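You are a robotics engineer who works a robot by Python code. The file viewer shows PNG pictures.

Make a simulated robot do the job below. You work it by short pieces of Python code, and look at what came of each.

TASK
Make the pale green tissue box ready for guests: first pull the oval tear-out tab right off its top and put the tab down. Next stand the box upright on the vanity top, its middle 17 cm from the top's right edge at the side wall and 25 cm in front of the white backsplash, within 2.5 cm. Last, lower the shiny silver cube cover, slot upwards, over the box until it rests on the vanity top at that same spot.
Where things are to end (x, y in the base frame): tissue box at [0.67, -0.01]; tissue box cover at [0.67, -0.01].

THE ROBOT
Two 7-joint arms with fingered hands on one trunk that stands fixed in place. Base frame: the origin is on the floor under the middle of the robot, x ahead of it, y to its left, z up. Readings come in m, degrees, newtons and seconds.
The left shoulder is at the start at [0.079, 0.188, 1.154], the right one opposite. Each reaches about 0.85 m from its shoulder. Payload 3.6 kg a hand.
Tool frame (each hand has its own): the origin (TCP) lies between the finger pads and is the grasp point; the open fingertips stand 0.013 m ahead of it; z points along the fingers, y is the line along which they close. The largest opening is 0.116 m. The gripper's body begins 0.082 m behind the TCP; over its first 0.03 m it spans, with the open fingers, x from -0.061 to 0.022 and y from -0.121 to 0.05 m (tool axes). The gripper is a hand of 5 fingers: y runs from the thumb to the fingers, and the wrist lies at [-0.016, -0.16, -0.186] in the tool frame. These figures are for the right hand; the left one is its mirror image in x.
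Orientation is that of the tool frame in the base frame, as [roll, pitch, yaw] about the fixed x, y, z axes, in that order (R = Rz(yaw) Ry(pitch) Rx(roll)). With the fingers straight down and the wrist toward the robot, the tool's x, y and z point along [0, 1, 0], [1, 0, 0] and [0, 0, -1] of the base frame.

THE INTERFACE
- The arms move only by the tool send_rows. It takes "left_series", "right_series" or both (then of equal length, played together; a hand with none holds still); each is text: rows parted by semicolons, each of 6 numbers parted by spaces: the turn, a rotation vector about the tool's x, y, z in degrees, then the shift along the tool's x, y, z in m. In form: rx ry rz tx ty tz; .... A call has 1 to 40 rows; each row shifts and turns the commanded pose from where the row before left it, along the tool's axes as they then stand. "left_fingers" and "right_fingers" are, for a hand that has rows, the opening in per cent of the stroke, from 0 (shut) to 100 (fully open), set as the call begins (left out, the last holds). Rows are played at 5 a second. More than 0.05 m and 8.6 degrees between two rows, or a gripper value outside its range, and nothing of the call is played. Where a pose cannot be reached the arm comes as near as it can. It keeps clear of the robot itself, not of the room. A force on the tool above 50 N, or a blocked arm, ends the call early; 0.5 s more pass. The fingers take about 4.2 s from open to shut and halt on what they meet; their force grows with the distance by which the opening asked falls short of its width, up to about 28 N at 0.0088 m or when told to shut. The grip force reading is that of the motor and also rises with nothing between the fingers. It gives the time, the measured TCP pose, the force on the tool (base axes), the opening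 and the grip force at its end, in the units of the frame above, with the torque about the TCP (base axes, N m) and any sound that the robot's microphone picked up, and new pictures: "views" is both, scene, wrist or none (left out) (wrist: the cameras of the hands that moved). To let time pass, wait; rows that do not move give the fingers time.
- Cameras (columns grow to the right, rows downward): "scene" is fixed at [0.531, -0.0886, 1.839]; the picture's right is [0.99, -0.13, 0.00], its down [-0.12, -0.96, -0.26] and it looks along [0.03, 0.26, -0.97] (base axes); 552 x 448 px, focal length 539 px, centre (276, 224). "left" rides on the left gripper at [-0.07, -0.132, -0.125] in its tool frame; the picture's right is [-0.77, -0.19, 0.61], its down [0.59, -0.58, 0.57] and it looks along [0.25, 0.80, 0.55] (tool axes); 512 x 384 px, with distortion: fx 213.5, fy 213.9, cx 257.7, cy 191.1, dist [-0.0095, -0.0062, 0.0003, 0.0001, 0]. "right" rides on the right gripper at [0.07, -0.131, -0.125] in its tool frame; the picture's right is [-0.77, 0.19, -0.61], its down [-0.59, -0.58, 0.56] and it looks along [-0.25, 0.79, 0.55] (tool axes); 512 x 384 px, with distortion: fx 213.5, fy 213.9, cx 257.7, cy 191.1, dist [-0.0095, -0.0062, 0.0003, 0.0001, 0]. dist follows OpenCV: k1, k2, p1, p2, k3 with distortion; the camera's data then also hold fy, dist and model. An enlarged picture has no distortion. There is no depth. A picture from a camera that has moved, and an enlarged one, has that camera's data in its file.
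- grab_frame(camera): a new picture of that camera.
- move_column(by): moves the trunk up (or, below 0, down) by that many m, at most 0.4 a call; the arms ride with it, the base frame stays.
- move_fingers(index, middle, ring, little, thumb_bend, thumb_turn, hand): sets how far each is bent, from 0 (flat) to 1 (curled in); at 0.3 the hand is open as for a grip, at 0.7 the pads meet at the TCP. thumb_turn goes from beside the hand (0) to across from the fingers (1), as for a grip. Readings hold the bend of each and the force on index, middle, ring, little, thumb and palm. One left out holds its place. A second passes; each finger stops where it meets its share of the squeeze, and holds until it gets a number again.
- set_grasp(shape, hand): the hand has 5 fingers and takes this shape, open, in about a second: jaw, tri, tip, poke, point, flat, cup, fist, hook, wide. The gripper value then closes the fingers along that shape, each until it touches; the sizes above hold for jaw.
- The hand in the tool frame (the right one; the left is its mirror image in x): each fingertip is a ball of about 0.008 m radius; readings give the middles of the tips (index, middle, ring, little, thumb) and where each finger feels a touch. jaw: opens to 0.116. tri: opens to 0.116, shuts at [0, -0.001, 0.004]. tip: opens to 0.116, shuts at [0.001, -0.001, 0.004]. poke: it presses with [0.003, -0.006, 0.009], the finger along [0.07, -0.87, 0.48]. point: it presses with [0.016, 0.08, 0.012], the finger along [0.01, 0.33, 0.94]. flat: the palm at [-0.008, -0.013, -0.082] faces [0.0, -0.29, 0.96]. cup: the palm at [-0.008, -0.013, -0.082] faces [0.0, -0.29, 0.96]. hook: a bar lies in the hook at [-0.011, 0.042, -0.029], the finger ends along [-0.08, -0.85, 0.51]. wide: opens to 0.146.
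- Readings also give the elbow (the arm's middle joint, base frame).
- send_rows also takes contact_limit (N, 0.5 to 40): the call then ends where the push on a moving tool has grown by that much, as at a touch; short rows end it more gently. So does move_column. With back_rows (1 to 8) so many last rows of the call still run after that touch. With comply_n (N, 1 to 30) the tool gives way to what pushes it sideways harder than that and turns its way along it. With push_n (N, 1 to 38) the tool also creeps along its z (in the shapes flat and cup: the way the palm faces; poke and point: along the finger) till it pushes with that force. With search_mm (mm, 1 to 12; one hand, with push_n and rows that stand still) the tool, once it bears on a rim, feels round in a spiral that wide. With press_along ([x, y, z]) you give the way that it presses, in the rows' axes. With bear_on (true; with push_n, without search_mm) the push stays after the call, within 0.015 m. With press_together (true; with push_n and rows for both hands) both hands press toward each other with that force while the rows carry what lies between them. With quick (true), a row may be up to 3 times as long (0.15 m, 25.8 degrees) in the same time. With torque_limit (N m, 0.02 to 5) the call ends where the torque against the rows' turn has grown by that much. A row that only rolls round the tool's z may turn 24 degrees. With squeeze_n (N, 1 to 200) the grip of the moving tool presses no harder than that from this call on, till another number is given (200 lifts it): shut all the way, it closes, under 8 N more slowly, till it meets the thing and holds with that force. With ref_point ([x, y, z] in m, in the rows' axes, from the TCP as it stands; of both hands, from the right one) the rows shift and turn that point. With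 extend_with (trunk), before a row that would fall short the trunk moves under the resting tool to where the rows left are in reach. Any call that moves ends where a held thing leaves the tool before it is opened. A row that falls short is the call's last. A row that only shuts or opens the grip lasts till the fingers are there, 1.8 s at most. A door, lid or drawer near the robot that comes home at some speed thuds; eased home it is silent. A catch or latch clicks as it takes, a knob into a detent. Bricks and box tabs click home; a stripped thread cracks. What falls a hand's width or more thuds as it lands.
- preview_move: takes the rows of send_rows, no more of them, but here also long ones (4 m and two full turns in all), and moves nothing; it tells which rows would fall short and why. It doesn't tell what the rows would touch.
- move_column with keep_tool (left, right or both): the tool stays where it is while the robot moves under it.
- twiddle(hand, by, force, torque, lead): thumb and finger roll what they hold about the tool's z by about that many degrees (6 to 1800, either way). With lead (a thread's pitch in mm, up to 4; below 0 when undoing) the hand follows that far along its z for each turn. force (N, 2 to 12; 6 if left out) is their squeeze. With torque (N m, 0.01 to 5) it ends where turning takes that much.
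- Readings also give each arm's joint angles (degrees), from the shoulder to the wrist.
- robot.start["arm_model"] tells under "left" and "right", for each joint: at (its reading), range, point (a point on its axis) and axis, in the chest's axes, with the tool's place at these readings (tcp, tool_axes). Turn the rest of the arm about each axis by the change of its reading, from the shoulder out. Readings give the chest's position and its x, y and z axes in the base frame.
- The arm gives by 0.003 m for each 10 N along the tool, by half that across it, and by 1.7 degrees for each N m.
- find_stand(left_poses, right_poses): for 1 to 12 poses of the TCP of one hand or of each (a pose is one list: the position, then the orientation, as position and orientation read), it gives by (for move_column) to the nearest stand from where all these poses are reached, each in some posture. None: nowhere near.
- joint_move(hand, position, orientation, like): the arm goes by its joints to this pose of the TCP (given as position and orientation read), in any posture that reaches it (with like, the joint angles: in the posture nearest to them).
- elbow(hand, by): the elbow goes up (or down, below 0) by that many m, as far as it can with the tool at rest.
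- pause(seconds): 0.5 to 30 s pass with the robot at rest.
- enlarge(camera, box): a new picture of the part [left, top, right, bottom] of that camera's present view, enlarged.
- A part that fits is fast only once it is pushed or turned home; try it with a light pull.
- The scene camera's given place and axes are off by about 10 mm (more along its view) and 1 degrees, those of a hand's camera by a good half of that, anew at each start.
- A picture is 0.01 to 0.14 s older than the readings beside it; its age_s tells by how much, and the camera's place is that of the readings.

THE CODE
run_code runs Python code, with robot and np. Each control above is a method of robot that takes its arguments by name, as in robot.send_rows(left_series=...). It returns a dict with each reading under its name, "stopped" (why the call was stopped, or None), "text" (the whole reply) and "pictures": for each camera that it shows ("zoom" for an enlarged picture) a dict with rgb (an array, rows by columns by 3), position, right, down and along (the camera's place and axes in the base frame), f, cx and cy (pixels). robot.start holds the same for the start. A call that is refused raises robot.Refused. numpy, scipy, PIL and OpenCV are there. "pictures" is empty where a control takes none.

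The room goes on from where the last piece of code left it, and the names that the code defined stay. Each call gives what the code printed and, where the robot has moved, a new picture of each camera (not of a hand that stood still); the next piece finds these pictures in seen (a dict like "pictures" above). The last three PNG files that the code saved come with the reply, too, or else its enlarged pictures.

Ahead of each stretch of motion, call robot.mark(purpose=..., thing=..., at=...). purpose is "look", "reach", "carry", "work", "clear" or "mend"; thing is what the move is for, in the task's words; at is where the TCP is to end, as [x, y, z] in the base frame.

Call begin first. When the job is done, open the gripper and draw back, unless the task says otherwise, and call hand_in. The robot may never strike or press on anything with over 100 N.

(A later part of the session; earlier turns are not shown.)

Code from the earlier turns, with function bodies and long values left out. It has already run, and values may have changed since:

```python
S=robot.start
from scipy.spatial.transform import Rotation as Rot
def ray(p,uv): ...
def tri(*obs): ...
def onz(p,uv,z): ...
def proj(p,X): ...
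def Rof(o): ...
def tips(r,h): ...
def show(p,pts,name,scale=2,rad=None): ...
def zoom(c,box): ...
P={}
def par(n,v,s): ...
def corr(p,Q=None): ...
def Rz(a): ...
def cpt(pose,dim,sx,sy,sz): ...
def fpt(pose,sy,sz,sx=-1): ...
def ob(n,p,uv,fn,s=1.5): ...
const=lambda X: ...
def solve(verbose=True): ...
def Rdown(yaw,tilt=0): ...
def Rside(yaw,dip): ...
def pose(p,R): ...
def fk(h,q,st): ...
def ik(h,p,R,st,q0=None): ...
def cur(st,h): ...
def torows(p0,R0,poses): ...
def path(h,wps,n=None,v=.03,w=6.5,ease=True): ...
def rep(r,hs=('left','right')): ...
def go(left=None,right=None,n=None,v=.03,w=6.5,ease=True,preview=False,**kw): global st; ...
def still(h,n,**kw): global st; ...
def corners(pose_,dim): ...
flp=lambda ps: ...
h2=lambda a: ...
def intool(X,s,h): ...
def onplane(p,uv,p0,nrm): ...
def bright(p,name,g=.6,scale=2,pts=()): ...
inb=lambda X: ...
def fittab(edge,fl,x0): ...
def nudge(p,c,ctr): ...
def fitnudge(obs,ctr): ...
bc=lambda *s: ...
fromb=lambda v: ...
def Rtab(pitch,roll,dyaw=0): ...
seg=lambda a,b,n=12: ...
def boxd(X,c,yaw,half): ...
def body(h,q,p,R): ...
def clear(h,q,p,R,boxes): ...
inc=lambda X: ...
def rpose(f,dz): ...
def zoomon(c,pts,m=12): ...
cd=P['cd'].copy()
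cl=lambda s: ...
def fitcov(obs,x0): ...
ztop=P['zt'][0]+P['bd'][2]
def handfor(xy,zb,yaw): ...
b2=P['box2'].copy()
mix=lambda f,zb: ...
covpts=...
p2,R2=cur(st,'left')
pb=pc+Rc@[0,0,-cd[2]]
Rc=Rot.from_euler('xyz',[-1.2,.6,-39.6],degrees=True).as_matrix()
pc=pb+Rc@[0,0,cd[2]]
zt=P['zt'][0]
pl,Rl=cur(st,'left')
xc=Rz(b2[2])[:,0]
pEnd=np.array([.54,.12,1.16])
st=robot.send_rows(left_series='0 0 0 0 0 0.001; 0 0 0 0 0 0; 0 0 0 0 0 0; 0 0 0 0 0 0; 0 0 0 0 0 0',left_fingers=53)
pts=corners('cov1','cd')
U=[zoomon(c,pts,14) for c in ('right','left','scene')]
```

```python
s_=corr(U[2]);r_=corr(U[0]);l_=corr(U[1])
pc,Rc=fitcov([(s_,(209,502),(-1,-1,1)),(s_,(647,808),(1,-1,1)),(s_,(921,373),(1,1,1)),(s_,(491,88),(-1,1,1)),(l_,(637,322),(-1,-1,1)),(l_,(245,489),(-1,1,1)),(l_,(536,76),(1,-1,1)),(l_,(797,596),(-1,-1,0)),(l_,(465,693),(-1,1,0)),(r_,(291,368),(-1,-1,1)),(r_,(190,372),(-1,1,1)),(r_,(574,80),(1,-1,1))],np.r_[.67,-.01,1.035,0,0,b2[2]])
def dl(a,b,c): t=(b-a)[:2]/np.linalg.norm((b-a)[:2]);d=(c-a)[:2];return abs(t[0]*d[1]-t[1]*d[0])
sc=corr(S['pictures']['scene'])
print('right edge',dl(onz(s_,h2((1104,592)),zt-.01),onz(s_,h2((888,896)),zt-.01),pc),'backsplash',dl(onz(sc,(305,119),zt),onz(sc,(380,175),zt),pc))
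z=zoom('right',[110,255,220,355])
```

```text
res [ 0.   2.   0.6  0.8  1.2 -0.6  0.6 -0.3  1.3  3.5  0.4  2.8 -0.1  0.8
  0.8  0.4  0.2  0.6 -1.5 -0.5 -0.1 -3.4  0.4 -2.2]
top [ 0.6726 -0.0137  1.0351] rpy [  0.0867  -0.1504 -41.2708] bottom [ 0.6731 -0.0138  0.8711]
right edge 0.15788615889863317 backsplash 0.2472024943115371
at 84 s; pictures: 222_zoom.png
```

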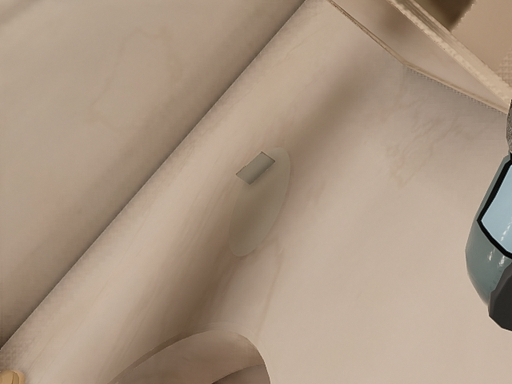

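Request:
hand_in()

```text
Handed in.
```

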